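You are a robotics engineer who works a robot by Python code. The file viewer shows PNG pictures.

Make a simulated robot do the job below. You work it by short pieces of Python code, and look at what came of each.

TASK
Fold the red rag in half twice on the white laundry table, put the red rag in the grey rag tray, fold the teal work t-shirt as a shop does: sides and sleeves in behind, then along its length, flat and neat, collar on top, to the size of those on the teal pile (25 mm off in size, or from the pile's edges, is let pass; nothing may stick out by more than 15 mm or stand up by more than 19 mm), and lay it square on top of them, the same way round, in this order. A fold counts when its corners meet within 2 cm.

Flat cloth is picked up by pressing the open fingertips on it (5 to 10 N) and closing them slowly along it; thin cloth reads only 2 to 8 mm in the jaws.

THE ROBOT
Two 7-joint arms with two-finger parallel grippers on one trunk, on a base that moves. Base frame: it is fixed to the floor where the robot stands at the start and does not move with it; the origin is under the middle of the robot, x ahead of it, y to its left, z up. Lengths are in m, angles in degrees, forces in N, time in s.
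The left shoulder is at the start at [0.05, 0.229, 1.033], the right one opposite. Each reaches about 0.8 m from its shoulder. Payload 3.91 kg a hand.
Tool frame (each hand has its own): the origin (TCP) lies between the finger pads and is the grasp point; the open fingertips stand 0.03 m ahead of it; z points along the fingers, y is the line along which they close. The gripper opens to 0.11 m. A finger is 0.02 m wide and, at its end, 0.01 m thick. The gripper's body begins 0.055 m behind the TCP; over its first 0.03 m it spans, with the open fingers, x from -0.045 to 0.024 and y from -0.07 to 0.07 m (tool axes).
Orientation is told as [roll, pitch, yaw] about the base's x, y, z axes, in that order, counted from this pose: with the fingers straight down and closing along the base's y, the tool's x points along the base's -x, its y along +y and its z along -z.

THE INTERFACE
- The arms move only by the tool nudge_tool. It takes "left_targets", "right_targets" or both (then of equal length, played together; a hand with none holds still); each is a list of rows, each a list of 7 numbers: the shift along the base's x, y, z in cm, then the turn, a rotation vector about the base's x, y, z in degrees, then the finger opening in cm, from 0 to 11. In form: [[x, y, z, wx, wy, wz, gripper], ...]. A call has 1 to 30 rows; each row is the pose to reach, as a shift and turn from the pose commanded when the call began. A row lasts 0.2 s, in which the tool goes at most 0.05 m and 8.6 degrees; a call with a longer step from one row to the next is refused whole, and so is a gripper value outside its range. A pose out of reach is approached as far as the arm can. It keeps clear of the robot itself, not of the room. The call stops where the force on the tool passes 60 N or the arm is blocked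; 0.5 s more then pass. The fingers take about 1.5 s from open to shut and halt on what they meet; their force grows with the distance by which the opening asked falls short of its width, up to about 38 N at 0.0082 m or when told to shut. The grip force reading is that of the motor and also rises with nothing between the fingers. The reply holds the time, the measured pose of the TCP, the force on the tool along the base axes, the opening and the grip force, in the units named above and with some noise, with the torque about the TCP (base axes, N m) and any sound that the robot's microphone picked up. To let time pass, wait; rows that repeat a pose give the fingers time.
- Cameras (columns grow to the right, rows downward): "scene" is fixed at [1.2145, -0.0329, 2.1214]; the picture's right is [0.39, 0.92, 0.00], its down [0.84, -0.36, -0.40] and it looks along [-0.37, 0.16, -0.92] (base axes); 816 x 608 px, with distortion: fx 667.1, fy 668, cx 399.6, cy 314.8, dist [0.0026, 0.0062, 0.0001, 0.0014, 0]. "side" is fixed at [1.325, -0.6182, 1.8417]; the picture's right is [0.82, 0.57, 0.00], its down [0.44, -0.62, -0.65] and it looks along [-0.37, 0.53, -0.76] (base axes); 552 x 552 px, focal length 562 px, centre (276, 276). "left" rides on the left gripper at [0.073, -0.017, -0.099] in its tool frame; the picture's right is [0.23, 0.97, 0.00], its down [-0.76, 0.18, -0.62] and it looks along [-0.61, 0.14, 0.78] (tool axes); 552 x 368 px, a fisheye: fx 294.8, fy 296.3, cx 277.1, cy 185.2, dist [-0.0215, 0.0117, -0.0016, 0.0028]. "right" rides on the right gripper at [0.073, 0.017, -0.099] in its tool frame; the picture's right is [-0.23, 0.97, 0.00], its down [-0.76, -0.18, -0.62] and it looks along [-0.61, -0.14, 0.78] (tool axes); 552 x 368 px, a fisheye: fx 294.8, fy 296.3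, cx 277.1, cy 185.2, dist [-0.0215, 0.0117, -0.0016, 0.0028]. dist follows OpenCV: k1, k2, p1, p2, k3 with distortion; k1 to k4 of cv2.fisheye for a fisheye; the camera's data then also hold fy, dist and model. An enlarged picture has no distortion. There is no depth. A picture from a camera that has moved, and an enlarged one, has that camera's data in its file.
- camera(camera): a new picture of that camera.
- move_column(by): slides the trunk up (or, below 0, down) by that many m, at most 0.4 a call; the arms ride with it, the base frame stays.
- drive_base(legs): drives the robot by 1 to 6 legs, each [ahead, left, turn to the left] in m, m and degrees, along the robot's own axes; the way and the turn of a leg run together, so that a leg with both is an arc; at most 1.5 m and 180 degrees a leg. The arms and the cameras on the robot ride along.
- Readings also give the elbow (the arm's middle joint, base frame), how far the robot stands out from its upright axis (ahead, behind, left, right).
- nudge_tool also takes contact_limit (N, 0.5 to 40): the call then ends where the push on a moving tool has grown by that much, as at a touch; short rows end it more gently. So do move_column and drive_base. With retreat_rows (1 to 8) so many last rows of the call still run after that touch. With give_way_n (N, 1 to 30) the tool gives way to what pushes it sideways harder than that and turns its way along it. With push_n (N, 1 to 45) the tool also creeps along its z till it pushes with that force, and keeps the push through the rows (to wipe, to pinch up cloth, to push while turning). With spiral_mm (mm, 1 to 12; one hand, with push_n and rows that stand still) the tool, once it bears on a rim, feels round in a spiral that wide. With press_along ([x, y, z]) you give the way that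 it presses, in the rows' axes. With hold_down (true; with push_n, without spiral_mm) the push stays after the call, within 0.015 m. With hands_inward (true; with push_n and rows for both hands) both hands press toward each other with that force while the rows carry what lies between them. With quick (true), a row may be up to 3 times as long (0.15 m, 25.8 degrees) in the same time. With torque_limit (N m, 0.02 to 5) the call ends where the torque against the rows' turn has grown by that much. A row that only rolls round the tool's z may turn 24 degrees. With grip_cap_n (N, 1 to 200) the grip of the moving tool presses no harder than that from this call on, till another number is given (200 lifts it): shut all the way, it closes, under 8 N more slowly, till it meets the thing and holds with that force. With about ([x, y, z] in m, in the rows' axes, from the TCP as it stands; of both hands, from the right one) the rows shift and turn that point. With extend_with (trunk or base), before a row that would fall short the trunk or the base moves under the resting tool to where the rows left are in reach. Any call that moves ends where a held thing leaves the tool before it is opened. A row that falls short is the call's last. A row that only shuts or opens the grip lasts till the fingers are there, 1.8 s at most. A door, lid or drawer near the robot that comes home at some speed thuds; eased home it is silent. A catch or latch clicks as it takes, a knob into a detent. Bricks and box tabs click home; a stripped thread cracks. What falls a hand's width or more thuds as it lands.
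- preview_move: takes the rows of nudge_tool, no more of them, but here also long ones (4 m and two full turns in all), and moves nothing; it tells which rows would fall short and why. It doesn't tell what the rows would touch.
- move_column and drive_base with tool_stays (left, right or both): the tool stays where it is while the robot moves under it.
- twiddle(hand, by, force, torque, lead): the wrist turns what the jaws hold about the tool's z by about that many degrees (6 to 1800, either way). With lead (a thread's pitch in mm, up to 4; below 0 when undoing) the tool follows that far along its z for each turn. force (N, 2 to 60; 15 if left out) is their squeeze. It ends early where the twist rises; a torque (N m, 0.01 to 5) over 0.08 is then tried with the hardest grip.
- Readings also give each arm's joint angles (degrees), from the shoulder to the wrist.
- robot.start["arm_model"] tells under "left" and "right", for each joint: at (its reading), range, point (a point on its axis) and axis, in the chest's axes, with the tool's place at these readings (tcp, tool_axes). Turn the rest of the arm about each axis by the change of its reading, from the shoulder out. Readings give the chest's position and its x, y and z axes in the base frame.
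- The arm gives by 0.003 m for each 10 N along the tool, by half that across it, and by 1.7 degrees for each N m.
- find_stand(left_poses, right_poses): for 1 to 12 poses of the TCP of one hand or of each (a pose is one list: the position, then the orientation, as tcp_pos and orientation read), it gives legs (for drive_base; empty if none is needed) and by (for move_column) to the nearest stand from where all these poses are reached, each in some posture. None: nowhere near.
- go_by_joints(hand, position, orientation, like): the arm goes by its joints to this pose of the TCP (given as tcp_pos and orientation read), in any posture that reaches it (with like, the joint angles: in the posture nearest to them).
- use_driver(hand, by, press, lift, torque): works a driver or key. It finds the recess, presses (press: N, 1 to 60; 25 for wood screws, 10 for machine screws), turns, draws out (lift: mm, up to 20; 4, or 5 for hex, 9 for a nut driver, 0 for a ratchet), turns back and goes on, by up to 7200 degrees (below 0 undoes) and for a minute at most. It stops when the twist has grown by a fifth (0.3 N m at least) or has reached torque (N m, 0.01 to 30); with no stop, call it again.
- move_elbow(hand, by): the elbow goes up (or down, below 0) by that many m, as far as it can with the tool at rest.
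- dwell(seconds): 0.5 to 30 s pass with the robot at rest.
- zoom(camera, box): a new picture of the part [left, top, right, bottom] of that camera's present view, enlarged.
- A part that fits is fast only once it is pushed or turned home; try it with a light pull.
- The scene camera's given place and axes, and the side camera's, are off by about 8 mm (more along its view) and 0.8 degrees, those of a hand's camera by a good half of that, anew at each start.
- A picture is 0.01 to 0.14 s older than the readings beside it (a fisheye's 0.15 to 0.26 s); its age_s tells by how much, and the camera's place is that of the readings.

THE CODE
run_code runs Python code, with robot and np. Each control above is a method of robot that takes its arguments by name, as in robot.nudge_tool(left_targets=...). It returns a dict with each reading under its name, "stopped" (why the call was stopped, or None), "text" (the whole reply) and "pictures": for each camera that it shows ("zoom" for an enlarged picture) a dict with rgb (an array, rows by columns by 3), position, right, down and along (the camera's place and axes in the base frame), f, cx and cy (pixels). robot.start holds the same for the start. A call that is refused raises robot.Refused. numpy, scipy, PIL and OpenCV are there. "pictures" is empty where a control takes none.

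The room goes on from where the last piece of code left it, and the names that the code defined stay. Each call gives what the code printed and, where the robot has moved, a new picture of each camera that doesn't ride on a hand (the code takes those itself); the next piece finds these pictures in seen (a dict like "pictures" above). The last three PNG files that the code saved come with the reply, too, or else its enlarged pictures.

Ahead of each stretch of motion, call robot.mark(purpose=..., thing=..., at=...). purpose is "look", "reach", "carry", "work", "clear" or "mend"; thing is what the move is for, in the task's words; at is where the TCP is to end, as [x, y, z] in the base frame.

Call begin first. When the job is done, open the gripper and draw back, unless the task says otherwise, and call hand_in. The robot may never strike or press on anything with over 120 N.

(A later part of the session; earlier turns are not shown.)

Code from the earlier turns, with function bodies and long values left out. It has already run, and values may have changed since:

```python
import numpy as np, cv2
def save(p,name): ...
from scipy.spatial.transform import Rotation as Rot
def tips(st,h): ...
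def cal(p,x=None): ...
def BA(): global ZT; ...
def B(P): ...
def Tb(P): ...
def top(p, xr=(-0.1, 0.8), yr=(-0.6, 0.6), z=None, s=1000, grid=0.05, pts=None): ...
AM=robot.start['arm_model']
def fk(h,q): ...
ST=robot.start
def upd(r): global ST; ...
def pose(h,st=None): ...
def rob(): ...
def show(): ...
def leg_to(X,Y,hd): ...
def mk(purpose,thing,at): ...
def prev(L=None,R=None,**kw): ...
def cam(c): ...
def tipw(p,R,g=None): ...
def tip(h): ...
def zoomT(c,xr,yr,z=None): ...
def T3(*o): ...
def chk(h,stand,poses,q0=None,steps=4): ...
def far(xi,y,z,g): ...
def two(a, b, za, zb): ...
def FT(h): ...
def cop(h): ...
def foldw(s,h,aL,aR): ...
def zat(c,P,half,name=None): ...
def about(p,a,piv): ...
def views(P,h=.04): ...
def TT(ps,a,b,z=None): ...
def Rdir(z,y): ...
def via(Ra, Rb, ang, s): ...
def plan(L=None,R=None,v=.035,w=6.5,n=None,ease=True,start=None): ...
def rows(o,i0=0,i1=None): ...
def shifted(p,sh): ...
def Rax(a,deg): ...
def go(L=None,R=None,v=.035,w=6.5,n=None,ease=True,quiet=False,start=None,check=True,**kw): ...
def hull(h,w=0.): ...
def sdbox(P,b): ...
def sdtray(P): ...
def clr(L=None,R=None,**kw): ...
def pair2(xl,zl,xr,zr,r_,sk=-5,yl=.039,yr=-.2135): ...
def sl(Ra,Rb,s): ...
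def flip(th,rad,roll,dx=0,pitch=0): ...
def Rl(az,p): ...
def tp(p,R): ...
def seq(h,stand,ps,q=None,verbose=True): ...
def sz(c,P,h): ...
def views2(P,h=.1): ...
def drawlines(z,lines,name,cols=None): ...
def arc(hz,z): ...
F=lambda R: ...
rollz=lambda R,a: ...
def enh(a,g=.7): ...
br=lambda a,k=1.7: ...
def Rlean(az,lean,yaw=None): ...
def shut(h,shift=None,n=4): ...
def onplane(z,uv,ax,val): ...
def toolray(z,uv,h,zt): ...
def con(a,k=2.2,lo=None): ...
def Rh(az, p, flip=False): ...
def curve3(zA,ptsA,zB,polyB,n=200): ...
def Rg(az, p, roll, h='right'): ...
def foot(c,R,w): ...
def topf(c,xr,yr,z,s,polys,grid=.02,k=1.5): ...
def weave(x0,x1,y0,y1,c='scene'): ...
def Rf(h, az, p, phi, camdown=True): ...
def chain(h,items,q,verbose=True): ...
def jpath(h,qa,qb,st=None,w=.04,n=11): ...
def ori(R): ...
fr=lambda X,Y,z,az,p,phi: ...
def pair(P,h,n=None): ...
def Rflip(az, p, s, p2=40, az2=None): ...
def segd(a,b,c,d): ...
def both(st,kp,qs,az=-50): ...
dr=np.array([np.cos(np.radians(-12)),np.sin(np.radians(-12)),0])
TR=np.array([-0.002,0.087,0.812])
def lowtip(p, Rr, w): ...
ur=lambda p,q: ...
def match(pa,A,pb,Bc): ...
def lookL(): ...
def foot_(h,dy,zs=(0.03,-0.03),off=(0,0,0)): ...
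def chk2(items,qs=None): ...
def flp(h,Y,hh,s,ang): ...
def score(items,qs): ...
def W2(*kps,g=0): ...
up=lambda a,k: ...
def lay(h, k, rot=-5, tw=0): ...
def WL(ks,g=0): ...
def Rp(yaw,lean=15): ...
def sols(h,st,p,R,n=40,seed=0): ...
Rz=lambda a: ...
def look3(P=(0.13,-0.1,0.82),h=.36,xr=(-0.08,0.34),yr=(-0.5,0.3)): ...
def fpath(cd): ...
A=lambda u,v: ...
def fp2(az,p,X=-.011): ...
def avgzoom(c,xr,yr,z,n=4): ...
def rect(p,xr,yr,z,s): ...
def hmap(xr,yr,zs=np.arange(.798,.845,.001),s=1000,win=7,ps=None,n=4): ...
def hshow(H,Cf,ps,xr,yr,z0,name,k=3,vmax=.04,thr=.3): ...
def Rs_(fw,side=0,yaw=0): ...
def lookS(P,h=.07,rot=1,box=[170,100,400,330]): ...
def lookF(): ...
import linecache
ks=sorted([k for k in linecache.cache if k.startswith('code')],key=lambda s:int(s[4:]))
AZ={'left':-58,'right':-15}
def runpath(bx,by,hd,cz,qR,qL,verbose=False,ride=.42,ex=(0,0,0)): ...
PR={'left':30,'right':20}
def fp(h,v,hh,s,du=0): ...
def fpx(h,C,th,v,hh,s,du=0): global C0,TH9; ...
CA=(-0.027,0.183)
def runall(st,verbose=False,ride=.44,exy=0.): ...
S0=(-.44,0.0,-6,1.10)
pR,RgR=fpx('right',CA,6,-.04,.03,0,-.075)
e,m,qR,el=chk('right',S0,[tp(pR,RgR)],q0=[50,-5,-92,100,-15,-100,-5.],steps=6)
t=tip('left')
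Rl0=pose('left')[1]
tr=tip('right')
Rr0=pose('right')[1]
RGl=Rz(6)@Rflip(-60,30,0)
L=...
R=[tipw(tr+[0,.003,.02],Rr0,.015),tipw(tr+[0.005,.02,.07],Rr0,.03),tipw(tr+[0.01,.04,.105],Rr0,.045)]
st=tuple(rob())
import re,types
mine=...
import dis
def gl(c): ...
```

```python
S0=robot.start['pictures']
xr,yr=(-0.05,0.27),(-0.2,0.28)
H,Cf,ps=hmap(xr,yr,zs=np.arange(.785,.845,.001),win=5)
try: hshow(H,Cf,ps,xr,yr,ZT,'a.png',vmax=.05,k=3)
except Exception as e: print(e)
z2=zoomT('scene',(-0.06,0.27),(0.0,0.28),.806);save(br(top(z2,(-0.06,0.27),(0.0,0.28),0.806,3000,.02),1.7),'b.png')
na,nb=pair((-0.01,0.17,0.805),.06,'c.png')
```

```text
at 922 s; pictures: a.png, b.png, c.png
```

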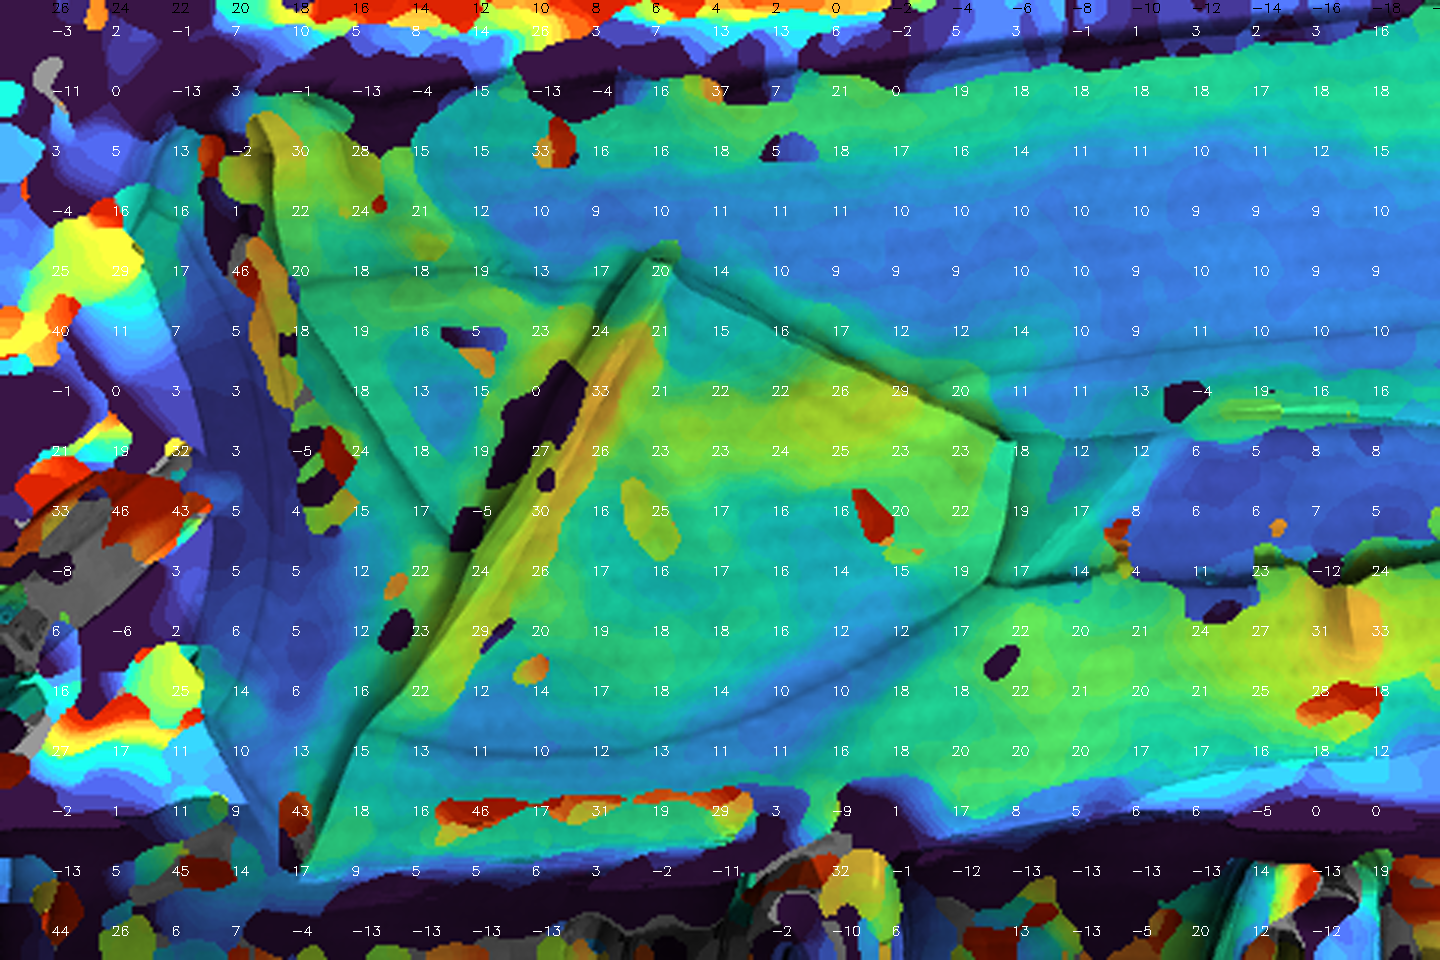

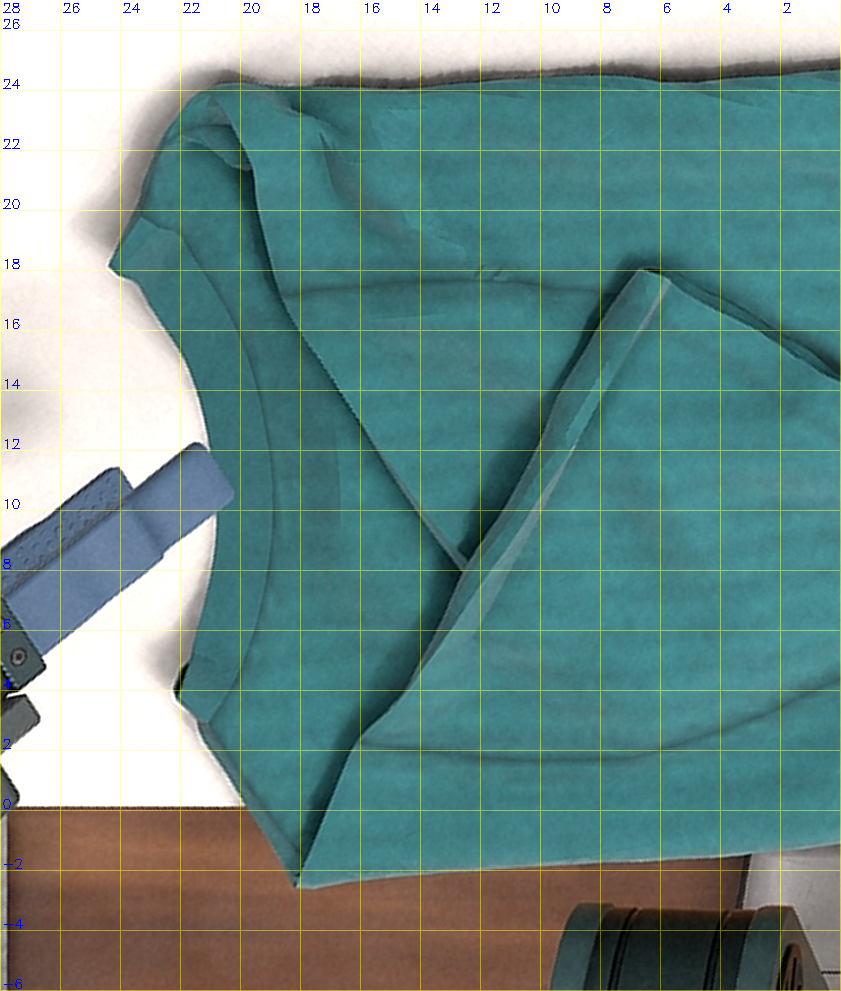

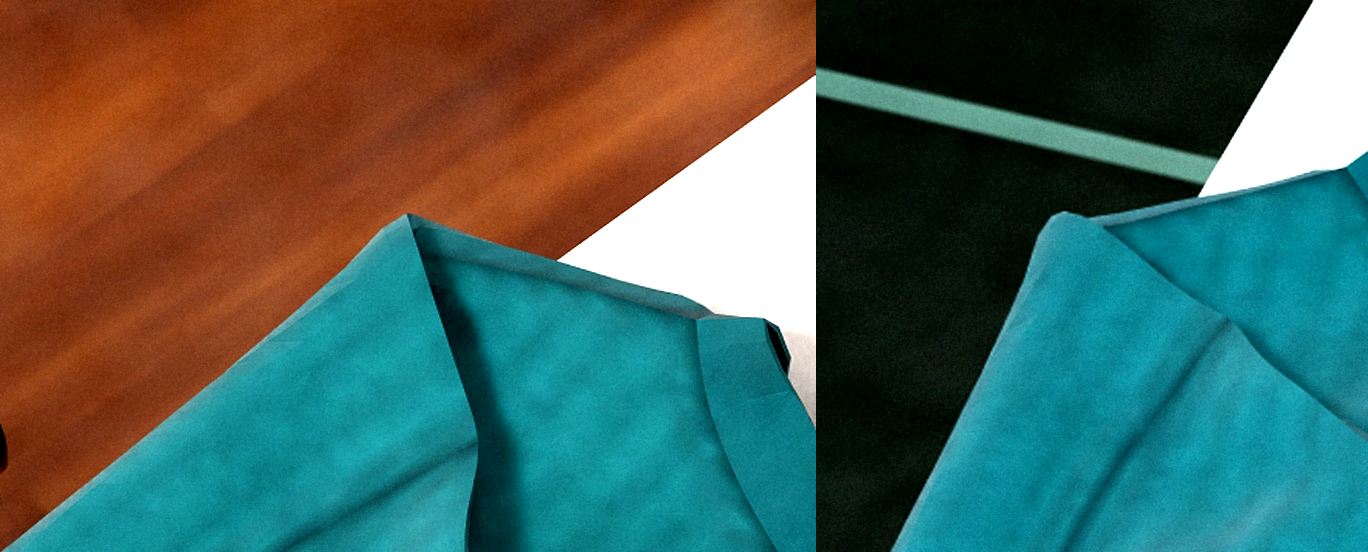

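```python
PR['right']=28;AZ['right']=0
pR,RgR=fpx('right',(-0.026,0.182),5,-.03,.014,0);print(pR,RgR.round(2))
st=tuple(rob())
for pre,az in (((-0.075,0.135,.90),5),((-0.06,0.13,.93),12)):
    Rp_=Rz(az-5)@RgR
    e,m,qR,el=chk('right',st,[tp(pre,Rp_)],q0=[45,-10,-100,100,-24,-100,-3.],steps=6);print(pre,round(e,4),m,qR.round(),el)
    jpath('right',ST['right_joint angles'],qR,st=st)
```

```text
[0.0045 0.1546 0.812 ] [[ 0.09 -0.47  0.88]
 [-1.   -0.04  0.08]
 [ 0.   -0.88 -0.47]]
(-0.075, 0.135, 0.9) 0.0002 6.507338274465738 [  36.  -16.  -85.  108.  -27. -108.  -25.] [[-0.2299 -0.1463  0.865 ]]
0.0 [-0.111 -0.207  0.963] [ 0.29  0.6  -0.75] slab 0.183 maxX -0.073
0.1 [-0.061 -0.272  0.96 ] [ 0.56  0.51 -0.65] slab 0.156 maxX -0.05
0.2 [-0.031 -0.328  0.934] [ 0.73  0.38 -0.56] slab 0.119 maxX -0.024
0.3 [-0.012 -0.359  0.887] [ 0.82  0.24 -0.52] slab 0.071 maxX -0.006
0.4 [ 0.    -0.353  0.829] [ 0.85  0.13 -0.52] slab 0.017 maxX 0.006
0.5 [ 0.011 -0.309  0.777] [ 0.84  0.06 -0.55] slab -0.013 maxX 0.019
0.6 [ 0.018 -0.232  0.744] [ 0.81  0.04 -0.58] slab -0.006 maxX 0.03
0.7 [ 0.018 -0.135  0.74 ] [ 0.8   0.04 -0.6 ] slab -0.012 maxX 0.034
0.8 [ 0.006 -0.033  0.769] [ 0.8   0.05 -0.59] slab -0.014 maxX 0.024
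0.9 [-0.024  0.06   0.825] [ 0.83  0.06 -0.55] slab 0.037 maxX -0.007
1.0 [-0.075  0.135  0.9  ] [ 0.88  0.08 -0.47] slab 0.116 maxX -0.06
(-0.06, 0.13, 0.93) 0.0001 7.673688872758191 [  46.  -12.  -83.  114.  -14. -107.  -24.] [[-0.1863 -0.171   0.8974]]
0.0 [-0.111 -0.207  0.963] [ 0.29  0.6  -0.75] slab 0.183 maxX -0.073
0.1 [-0.061 -0.268  0.967] [ 0.57  0.52 -0.64] slab 0.162 maxX -0.05
0.2 [-0.029 -0.32   0.951] [ 0.74  0.39 -0.54] slab 0.134 maxX -0.023
0.3 [-0.007 -0.348  0.914] [ 0.84  0.26 -0.48] slab 0.096 maxX -0.001
0.4 [ 0.011 -0.342  0.867] [ 0.86  0.17 -0.47] slab 0.053 maxX 0.017
0.5 [ 0.027 -0.298  0.825] [ 0.86  0.11 -0.5 ] slab 0.016 maxX 0.035
0.6 [ 0.039 -0.225  0.799] [ 0.84  0.1  -0.54] slab -0.012 maxX 0.051
0.7 [ 0.042 -0.132  0.798] [ 0.82  0.12 -0.56] slab -0.014 maxX 0.057
0.8 [ 0.028 -0.033  0.824] [ 0.81  0.14 -0.57] slab 0.002 maxX 0.046
0.9 [-0.005  0.057  0.87 ] [ 0.83  0.17 -0.54] slab 0.051 maxX 0.012
1.0 [-0.06  0.13  0.93] [ 0.86  0.18 -0.47] slab 0.127 maxX -0.044
at 922 s; pictures: none, as the robot has not moved
```

```python
pre=np.array((-0.065,0.125,.945));Rp_=Rz(12)@RgR
e,m,qR,el=chk('right',st,[tp(pre,Rp_)],q0=[45,-10,-85,112,-14,-105,-24.],steps=6);print(round(e,4),m,qR.round(),el)
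P,_=tp(pre,Rp_)
mk('reach','teal work t-shirt',P)
try:
    r=upd(robot.go_by_joints(hand='right',position=[float(v) for v in B(P)],orientation=ori(Rp_),like=[float(v) for v in qR]));show();print(r['text'][:400])
except robot.Refused as e: print('refused',e)
```

```text
0.0001 9.224780065263673 [  47.  -10.  -80.  119.  -11. -106.  -29.] [[-0.1839 -0.1829  0.8969]]
refused it found no way there; nothing moved
at 922 s; pictures: scene, side
```

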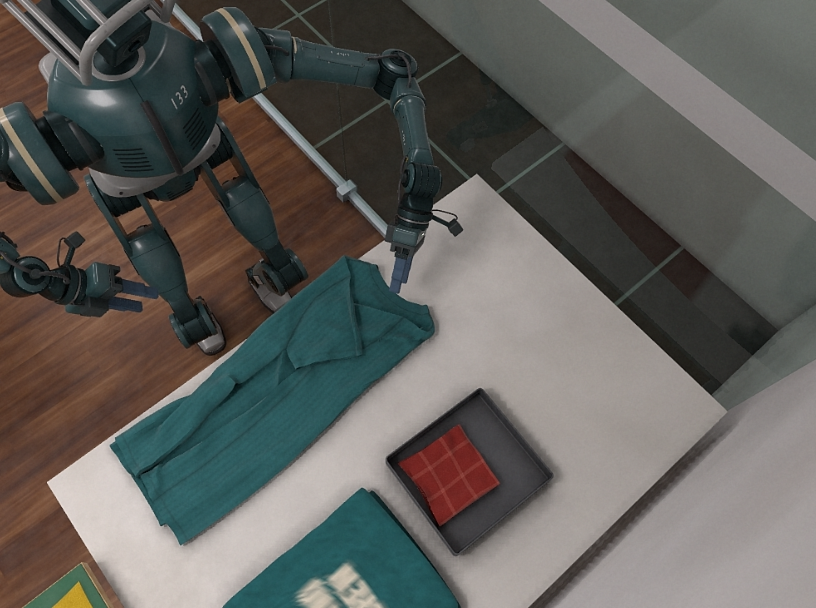

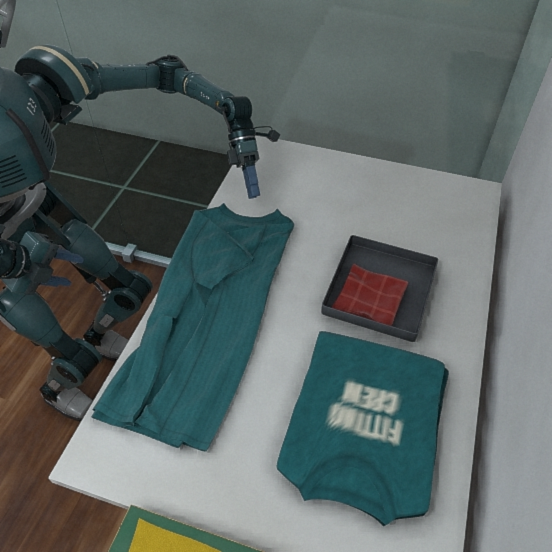

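```python
from scipy.optimize import minimize
st=tuple(rob());o_=np.array([st[0],st[1],st[3]]);Rs0=Rot.from_euler('z',st[2],degrees=True).as_matrix()
qa=np.array(ST['right_joint angles'],float);rgR=np.array(AM['right']['range'])
def tcpT(q): P,R,pp,_=fk('right',q);return Rs0@P+o_,Rs0@R,(pp@Rs0.T)+o_
def leg(qa,qb,n=9):
    Ps=np.array([tcpT(qa*(1-s)+qb*s)[0] for s in np.linspace(0,1,n)])
    a,b=Ps[0],Ps[-1];d=b-a;u=np.clip((Ps-a)@d/(d@d+1e-9),0,1);dev=np.linalg.norm(Ps-a-np.outer(u,d),axis=1).max()
    return min(a[2],b[2])-Ps[:,2].min(),dev,Ps
def cost(q):
    s1,d1,P1=leg(qa,q);s2,d2,P2=leg(q,qR);A=np.vstack([P1,P2])
    ln=np.linalg.norm(np.diff(A,axis=0),axis=1).sum()
    return 30*max(0,s1-.03)+10*max(0,s2-.04)+10*max(0,d1-.14)+ln+10*max(0,.93-A[:,2].min())+.02*max(0,q[5]+25)+.002*np.abs(q-(qa+qR)/2).sum()+.02*np.maximum(0,np.maximum(rgR[:,0]+10-q,q-rgR[:,1]+10)).sum()
best=None
for s in (.4,.55,.7):
    r_=minimize(cost,qa*(1-s)+qR*s,method='Powell',options={'maxiter':8,'xtol':.5,'ftol':1e-3})
    print(round(r_.fun,3),r_.x.round(),np.round(leg(qa,r_.x)[:2],3),np.round(leg(r_.x,qR)[:2],3),tcpT(r_.x)[0].round(3))
    if best is None or r_.fun<best.fun: best=r_
qv=best.x;jpath('right',qa,qv);jpath('right',qv,qR)
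```

```text
0.85 [ 64.  31. -85. 134.   9. -40.  55.] [0.027 0.091] [0.001 0.022] [-0.092  0.063  0.984]
0.62 [ 21.  36. -44. 134.   8. -40.  65.] [0.025 0.087] [0.024 0.04 ] [-0.014 -0.073  0.961]
0.709 [ 18.  27. -37. 134.   8. -54.  55.] [0.024 0.097] [0.016 0.031] [ 0.003 -0.09   0.961]
0.0 [-0.111 -0.207  0.963] [ 0.29  0.6  -0.75] slab 0.183 maxX -0.073
0.1 [-0.088 -0.227  0.97 ] [ 0.44  0.61 -0.66] slab 0.173 maxX -0.072
0.2 [-0.068 -0.244  0.97 ] [ 0.56  0.6  -0.56] slab 0.165 maxX -0.058
0.3 [-0.052 -0.255  0.966] [ 0.66  0.58 -0.47] slab 0.153 maxX -0.045
0.4 [-0.038 -0.257  0.958] [ 0.73  0.56 -0.39] slab 0.138 maxX -0.029
0.5 [-0.024 -0.249  0.947] [ 0.78  0.53 -0.33] slab 0.124 maxX -0.014
0.6 [-0.012 -0.23   0.937] [ 0.81  0.52 -0.27] slab 0.112 maxX -0.0
0.7 [-0.001 -0.2    0.931] [ 0.83  0.51 -0.22] slab 0.106 maxX 0.012
0.8 [ 0.008 -0.159  0.931] [ 0.83  0.52 -0.19] slab 0.102 maxX 0.022
0.9 [ 0.012 -0.11   0.94 ] [ 0.83  0.54 -0.15] slab 0.104 maxX 0.027
1.0 [ 0.01  -0.056  0.958] [ 0.81  0.58 -0.12] slab 0.119 maxX 0.027
0.0 [ 0.01  -0.056  0.958] [ 0.81  0.58 -0.12] slab 0.119 maxX 0.027
0.1 [ 0.013 -0.035  0.946] [ 0.81  0.56 -0.18] slab 0.12 maxX 0.031
0.2 [ 0.014 -0.013  0.937] [ 0.81  0.54 -0.24] slab 0.123 maxX 0.032
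0.3 [0.011 0.009 0.93 ] [ 0.8   0.52 -0.29] slab 0.121 maxX 0.03
0.4 [0.006 0.03  0.925] [ 0.8   0.5  -0.35] slab 0.114 maxX 0.025
0.5 [-0.001  0.051  0.923] [ 0.79  0.47 -0.39] slab 0.108 maxX 0.018
0.6 [-0.011  0.07   0.923] [ 0.79  0.44 -0.43] slab 0.107 maxX 0.008
0.7 [-0.022  0.087  0.926] [ 0.8   0.4  -0.45] slab 0.109 maxX -0.004
0.8 [-0.035  0.102  0.93 ] [ 0.81  0.36 -0.47] slab 0.116 maxX -0.017
0.9 [-0.049  0.115  0.937] [ 0.82  0.31 -0.48] slab 0.127 maxX -0.032
1.0 [-0.065  0.125  0.945] [ 0.84  0.26 -0.47] slab 0.142 maxX -0.049
at 922 s; pictures: none, as the robot has not moved
```

```python
P,Rv,_=tcpT(qv)
mk('reach','teal work t-shirt',(-0.07,0.15,0.826))
r=upd(robot.go_by_joints(hand='right',position=[float(v) for v in B(P)],orientation=ori(Rv),like=[float(v) for v in qv]));show()
dr=np.array([np.cos(np.radians(5)),np.sin(np.radians(5)),0]);TR=np.array([-0.001,0.152,0.812])
Rr0=pose('right')[1]
R=[tipw((-0.015,0.06,.91),sl(Rr0,RgR,.55),.049),tipw((-0.05,0.13,.85),sl(Rr0,RgR,.92),.049),tipw(TR-dr*.05+[0,0,-.002],RgR,.049)]
L=[tipw((0.145,0.24,.875),sl(pose('left')[1],RGl,.6),.06),tipw((0.15,0.275,.86),RGl,.06),tipw((0.15,0.28,.85),RGl,.06)]
prev(L,R);clr(L,R)
q=chain('right',[(st,w[0]+w[1][:,2]*.03,w[1]) for w in R],np.array(ST['right_joint angles'],float))
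q=chain('left',[(st,w[0]+w[1][:,2]*.03,w[1]) for w in L],np.array(ST['left_joint angles'],float))
```

```text
Traceback (most recent call last):
  File "code434", line 3, in <module>
    r=upd(robot.go_by_joints(hand='right',position=[float(v) for v in B(P)],orientation=ori(Rv),like=[float(v) for v in qv]));show()
                                                                                        ~~~^^^^
  File "code309", line 4, in ori
    o=Rot.from_matrix(RT@R@R00.T).as_euler('xyz',degrees=True);assert np.allclose(Rtool(o),RT@R,atol=1e-6);return [float(v) for v in o]
                                                                      ~~~~~~~~~~~^^^^^^^^^^^^^^^^^^^^^^^^^
AssertionError
at 922 s; pictures: none, as the robot has not moved
```

```python
P,Rv,_=tcpT(qv);Rv=Rot.from_matrix(Rv).as_matrix()
mk('reach','teal work t-shirt',(-0.07,0.15,0.826))
r=upd(robot.go_by_joints(hand='right',position=[float(v) for v in B(P)],orientation=ori(Rv),like=[float(v) for v in qv]));show()
dr=np.array([np.cos(np.radians(5)),np.sin(np.radians(5)),0]);TR=np.array([-0.001,0.152,0.812])
Rr0=pose('right')[1]
R=[tipw((-0.015,0.06,.91),sl(Rr0,RgR,.55),.049),tipw((-0.05,0.13,.85),sl(Rr0,RgR,.92),.049),tipw(TR-dr*.05+[0,0,-.002],RgR,.049)]
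L=[tipw((0.145,0.24,.875),sl(pose('left')[1],RGl,.6),.06),tipw((0.15,0.275,.86),RGl,.06),tipw((0.15,0.28,.85),RGl,.06)]
prev(L,R);clr(L,R)
q=chain('right',[(st,w[0]+w[1][:,2]*.03,w[1]) for w in R],np.array(ST['right_joint angles'],float))
q=chain('left',[(st,w[0]+w[1][:,2]*.03,w[1]) for w in L],np.array(ST['left_joint angles'],float))
```

```text
t 926.2 stopped None robot [-0.439  0.002 -5.85   1.101]
  left [0.1275 0.2111 0.9083] z [ 0.39 -0.59 -0.71] y [ 0.37 -0.61  0.71] w 0.0607 F [ 0.1  0.1 -0.2] gf 0.0 elb [-0.21  0.47  1.01] [ 51  61 -48  97 -88  57  61]
  right [-0.0146 -0.0728  0.9608] z [ 0.81  0.57 -0.12] y [-0.44  0.73  0.52] w 0.0452 F [-0.1 -0.5 -0.7] gf 0.0 elb [-0.26 -0.46  0.96] [ 48  48 -74 134 -12 -42 103]
21 rows; every row is in reach
clear {'left': {'body-slab': 0.034, 'fing-slab': 0.017}, 'right': {}}
   [-0.015  0.06   0.91 ] err 0.0 marg 19 [ 75.  14. -98. 125.   8. -82.  55.] elb [-0.13 -0.32  1.02]
   [-0.05  0.13  0.85] err 0.0 marg 9 [  76.  -14. -110.  106.   16. -101.   31.] elb [-0.12 -0.17  1.03]
   [-0.051  0.148  0.81 ] err 0.0 marg 6 [  64.  -17. -111.   95.    5. -102.   17.] elb [-0.14 -0.15  0.97]
   [0.145 0.24  0.875] err 0.0 marg 51 [ 40.  66. -42.  93. -74.  47.  45.] elb [-0.24  0.49  1.01]
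   [0.15  0.275 0.86 ] err 0.0003 marg 57 [ 31.  67. -36.  87. -61.  44.  29.] elb [-0.25  0.5   1.  ]
   [0.15 0.28 0.85] err 0.0 marg 59 [ 30.  66. -36.  85. -59.  45.  27.] elb [-0.26  0.49  0.99]
at 926 s; pictures: scene, side
```

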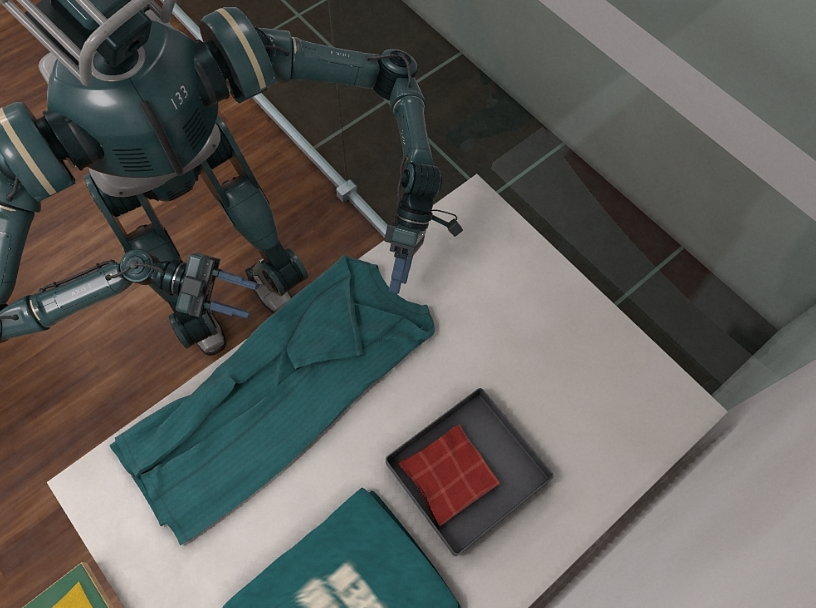

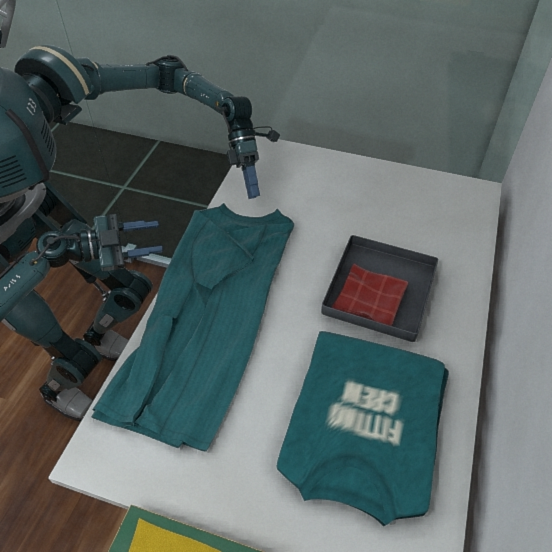

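```python
r=go(L,R,v=.03,w=7)
z1,z2,z5,z4=views2((-0.01,0.155,0.806),.08)
cr=cam('right');save(up(br(np.rot90(cr['rgb'],-1),1.8),1.5),'c.png')
```

```text
t 930.7 stopped None robot [-0.439  0.002 -5.85   1.103]
  left [0.1346 0.3016 0.866 ] z [ 0.51 -0.7  -0.5 ] y [ 0.3  -0.41  0.86] w 0.0607 F [-0.  -0.1 -0.3] gf 0.1 elb [-0.26  0.49  0.99] [ 30  66 -35  85 -60  45  27]
  right [-0.0764  0.1448  0.8248] z [ 0.88  0.07 -0.47] y [-0.47 -0.04 -0.88] w 0.0482 F [-0.  -0.7 -0.2] gf 0.0 elb [-0.13 -0.13  1.01] [  73  -22 -116   94   16 -100   27]
at 931 s; pictures: scene, side, a.png, b.png, c.png
```

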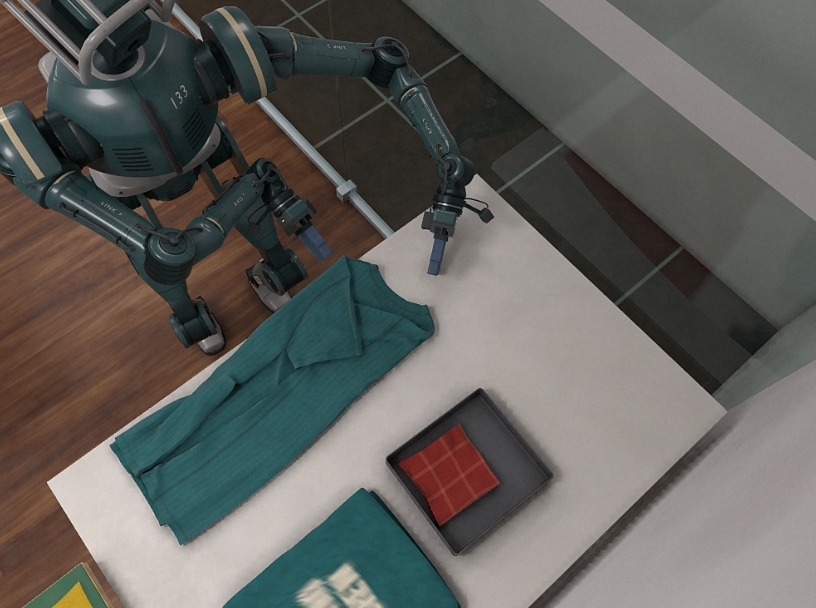

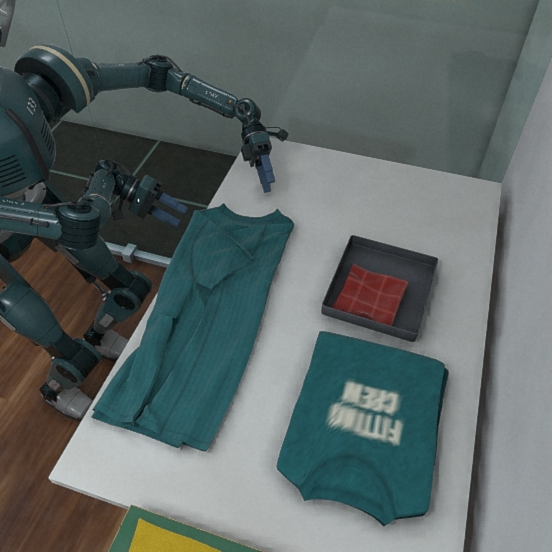

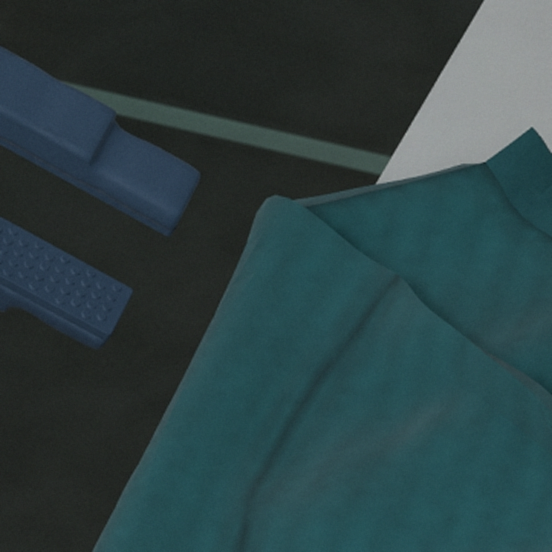

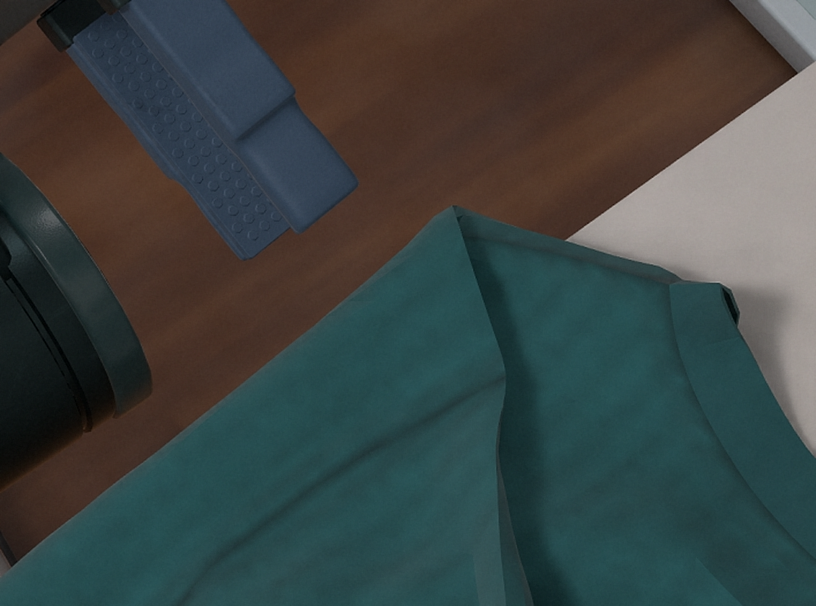

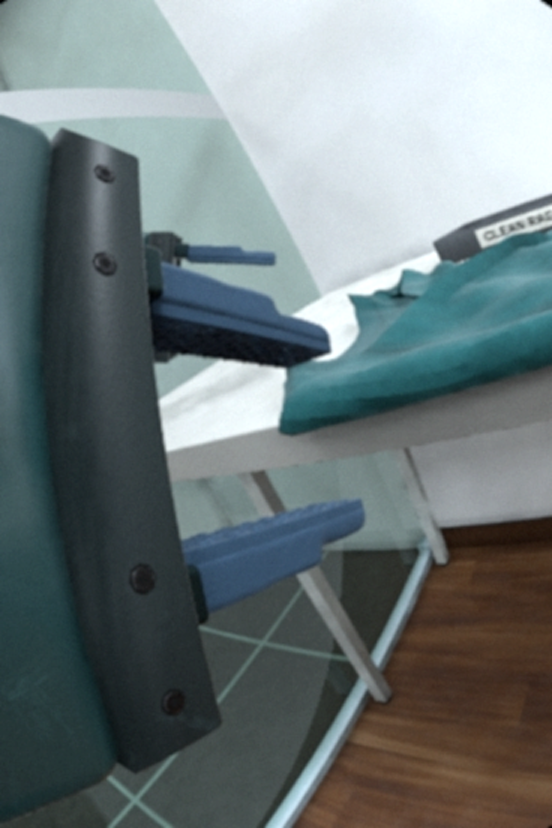

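```python
p,Rr=pose('right');w=ST['right_width'] if 'right_width' in ST else .0482
told=p+Rr[:,2]*.03+Rr[:,1]*(.0482/2)+Rr[:,0]*.01
print('lower pad corner told',told.round(4),'seen',T3((z1,(108,333)),(z2,(243,258))))
told=p+Rr[:,2]*.03-Rr[:,1]*(.0482/2+.01)+Rr[:,0]*.01
print('upper outer corner told',told.round(4),'seen',T3((z1,(174,224)),(z2,(303,231))))
print('cloth corner',T3((z1,(276,197)),(z2,(456,207))))
print('edge',Tb(onplane(cal(z2),(567,239),ZT)) if True else '')
```

```text
lower pad corner told [-0.0605  0.136   0.7894] seen (array([-0.0557,  0.1339,  0.7892]), array([0.0004, 0.0004]))
upper outer corner told [-0.0332  0.1383  0.8408] seen (array([-0.0307,  0.139 ,  0.8346]), array([0.0001, 0.0001]))
cloth corner (array([-0.0212,  0.1807,  0.8109]), array([0.0008, 0.0008]))
Traceback (most recent call last):
  File "code437", line 7, in <module>
    print('edge',Tb(onplane(cal(z2),(567,239),ZT)) if True else '')
                    ~~~~~~~^^^^^^^^^^^^^^^^^^^^^^
TypeError: onplane() missing 1 required positional argument: 'val'
at 931 s; pictures: none, as the robot has not moved
```

```python
TR=np.array([-0.001,0.149,0.812])
R=[tipw(TR-dr*.02+[0,0,-.005],RgR,.049),tipw(TR+[-.002,0,-.004],RgR,.049)]
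mk('reach','teal work t-shirt',TR-RgR[:,2]*.03)
r=go(R=R,v=.012,contact_limit=4)
if not r['stopped']:
    r=go(R=[tipw(TR+[-.0005,0,-.001],RgR,.022),tipw(TR+[.001,0,.002],RgR,0)],n=6,quiet=True)
    r=go(R=[(None,None,0)],n=2)
zr=robot.zoom(camera='right',box=[150,110,390,368])['pictures']['zoom']
save(br(np.rot90(zr['rgb'],-1),2),'a.png')
a,b=pair((0.0,0.15,0.806),.07,'b.png')
```

```text
t 932.9 stopped None robot [-0.439  0.002 -5.85   1.102]
  left [0.1348 0.3014 0.8656] z [ 0.51 -0.7  -0.5 ] y [ 0.3  -0.41  0.86] w 0.0607 F [ 0.1 -0.  -0.1] gf 0.0 elb [-0.26  0.49  0.99] [ 30  66 -35  85 -60  45  27]
  right [-0.029   0.1467  0.822 ] z [ 0.88  0.08 -0.47] y [-0.47 -0.04 -0.88] w 0.0482 F [-0.3 -0.6 -0.2] gf 0.1 elb [-0.13 -0.15  0.99] [  70  -17 -111   89   10  -93   18]
t 935.2 stopped None robot [-0.439  0.002 -5.85   1.102]
  left [0.1347 0.3015 0.8655] z [ 0.51 -0.7  -0.5 ] y [ 0.3  -0.41  0.86] w 0.0607 F [-0.2  0.2  0.1] gf 0.1 elb [-0.26  0.49  0.99] [ 30  66 -35  85 -60  45  27]
  right [-0.0268  0.1466  0.8278] z [ 0.88  0.08 -0.47] y [-0.47 -0.04 -0.88] w 0.0046 F [-0.3 -0.5 -0.5] gf 38.2 elb [-0.13 -0.15  1.  ] [  70  -17 -111   89   11  -93   18]
at 935 s; pictures: scene, side, a.png, b.png
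```

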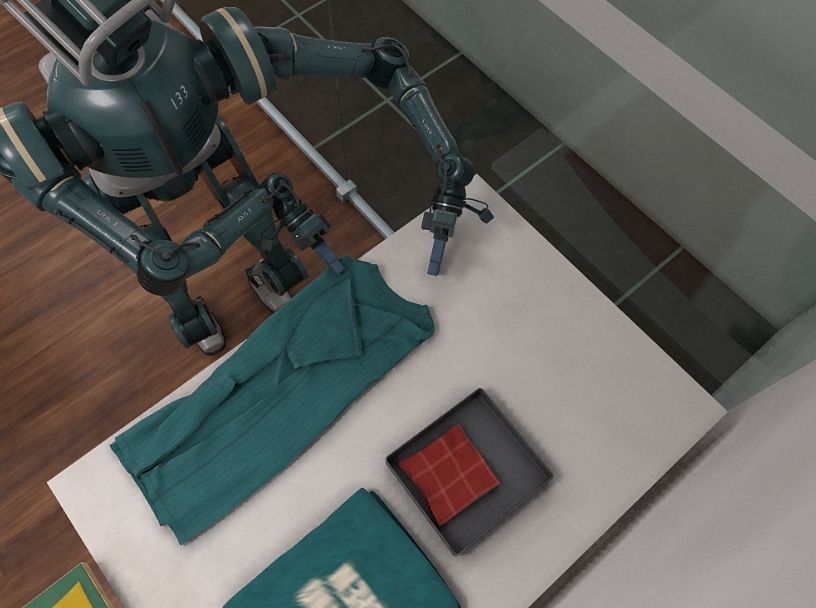

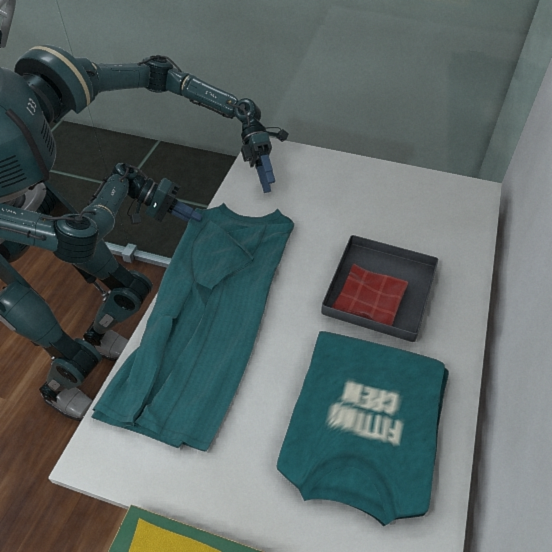

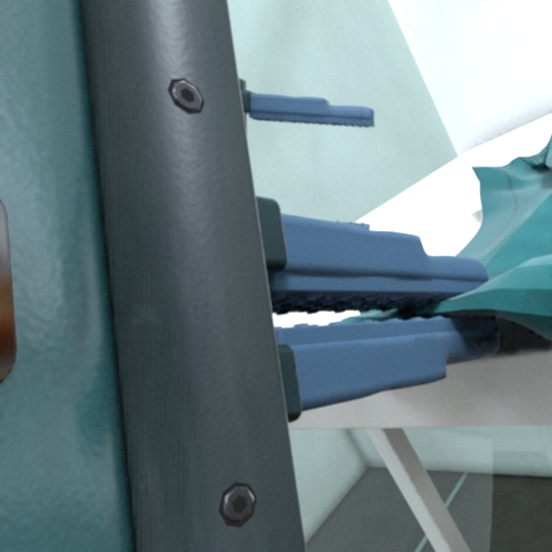

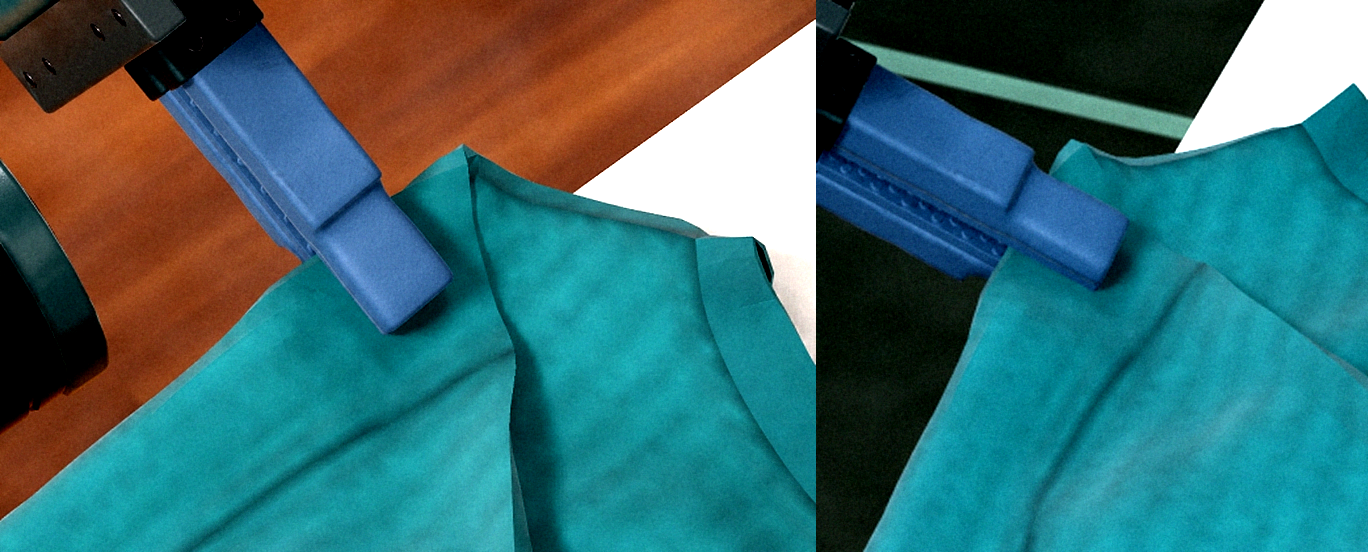

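```python
zl=sz('left',(0.19,0.22,0.81),.06);save(up(br(np.rot90(zl['rgb'],1),1.5),1.5),'a.png')
a,b=pair((0.19,0.22,0.81),.06,'b.png')
cl=cam('left');save(up(br(np.rot90(cl['rgb'],1),1.5),1.5),'c.png')
```

```text
at 935 s; pictures: a.png, b.png, c.png
```

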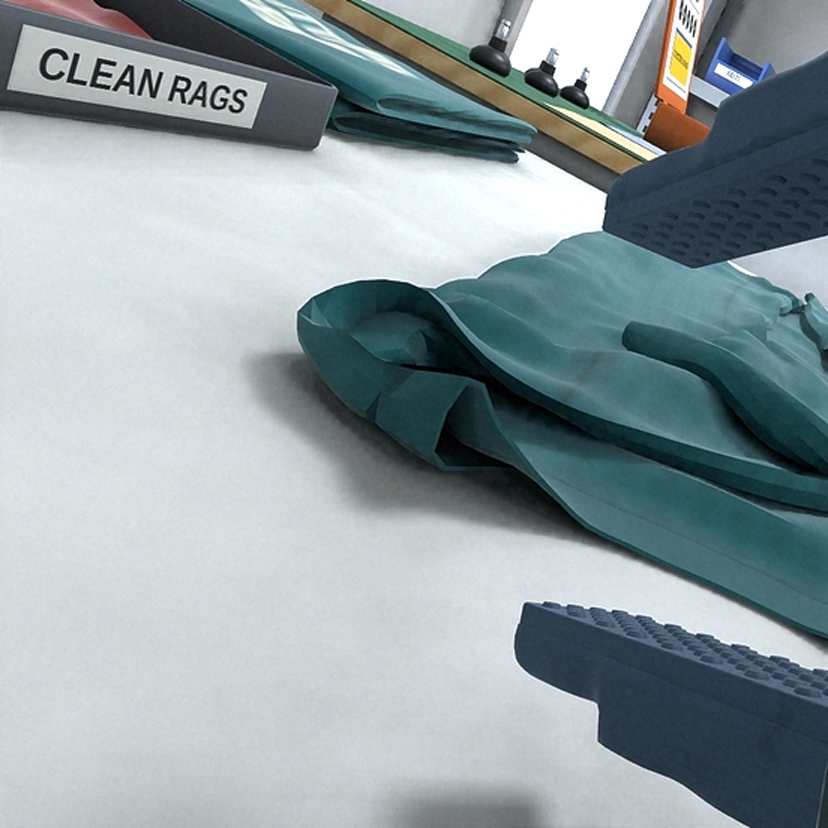

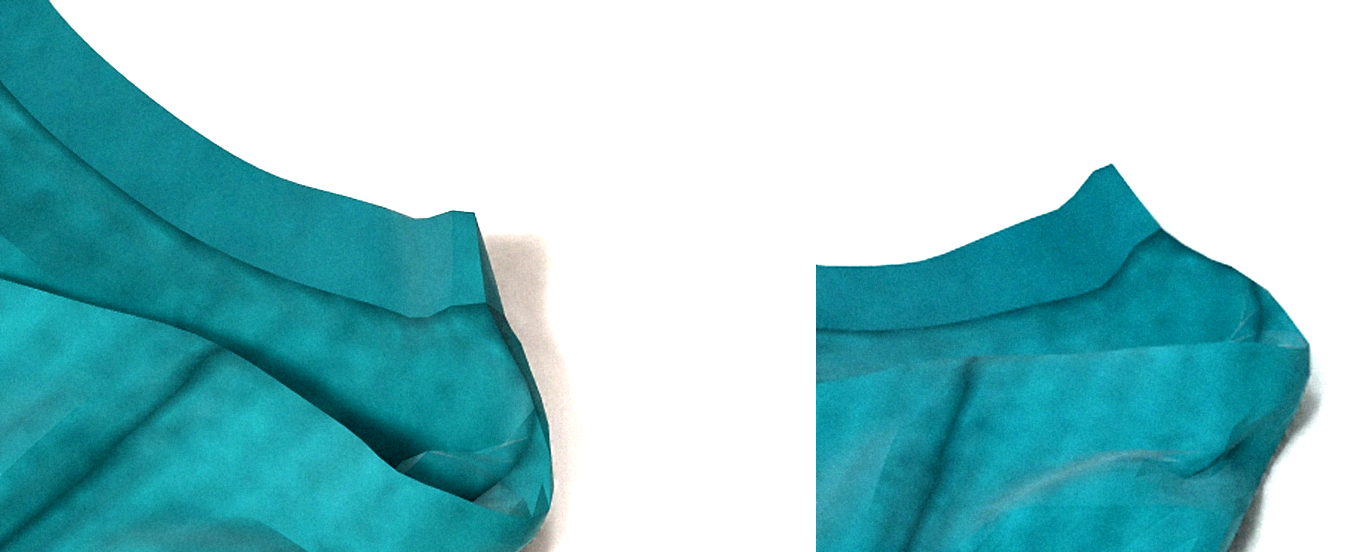

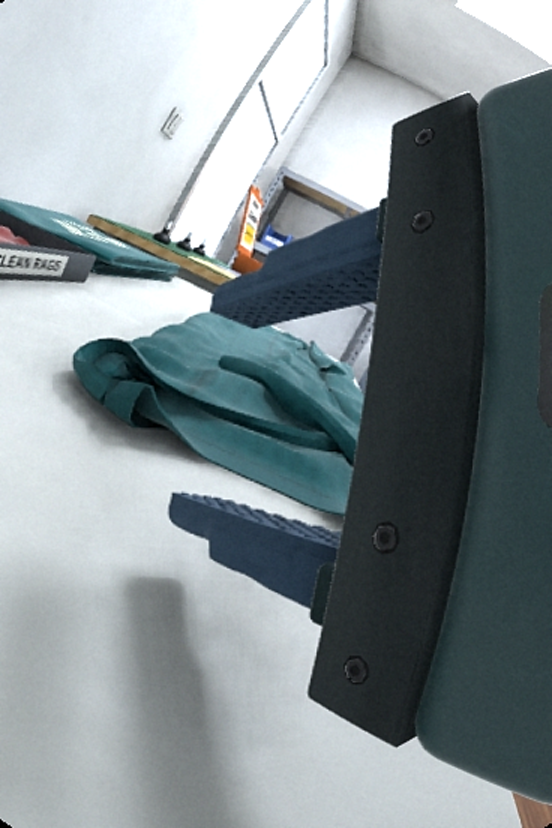

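```python
RgR2=fpx('right',(-0.026,0.182),3,-.03,.014,0.08)[1]
R=[tipw((0.004,0.146,0.86),RgR,0),tipw((0.034,0.128,0.92),RgR2,0)]
L=[tipw(lowtip((0.142,0.288,0.813),RGl,.064),RGl,.064),tipw(lowtip((0.147,0.275,0.806),RGl,.07),RGl,.07)]
prev(L,R);clr(L,R)
mk('work','teal work t-shirt',(0.01,0.126,0.935))
r=go(L,R,v=.02)
def lookG(P=(0.17,0.19,0.82)):
    z1=sz('side',(0.13,0.12,0.83),.17);z2=sz('scene',(0.13,0.12,0.83),.17)
    save(np.hstack([br(z2['rgb'][:552],1.7),br(z1['rgb'],1.7)]),'a.png')
    zl=robot.zoom(camera='left',box=[150,50,410,310])['pictures']['zoom'];zl['cam']='left'
    zr=sz('right',P,.1)
    save(np.hstack([br(np.rot90(zl['rgb'],1),1.8),br(np.rot90(zr['rgb'],-1),2)]),'c.png');return z1,z2,zl,zr
z1,z2,zl,zr=lookG()
```

```text
5 rows; every row is in reach
clear {'left': {'body-slab': 0.029, 'fing-slab': 0.008}, 'right': {'fing-slab': 0.008}}
t 937.1 stopped None robot [-0.439  0.002 -5.85   1.101]
  left [0.1449 0.2781 0.86  ] z [ 0.51 -0.7  -0.5 ] y [ 0.29 -0.4   0.87] w 0.0686 F [-0.1 -0.1  0. ] gf 0.1 elb [-0.24  0.48  0.98] [ 33  63 -38  84 -64  44  30]
  right [0.0065 0.1259 0.9332] z [ 0.9   0.05 -0.43] y [-0.43  0.23 -0.88] w 0.0046 F [-0.1 -0.5 -1. ] gf 38.3 elb [-0.11 -0.18  1.03] [ 77 -12 -97  96  13 -98  21]
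at 937 s; pictures: scene, side, a.png, c.png
```

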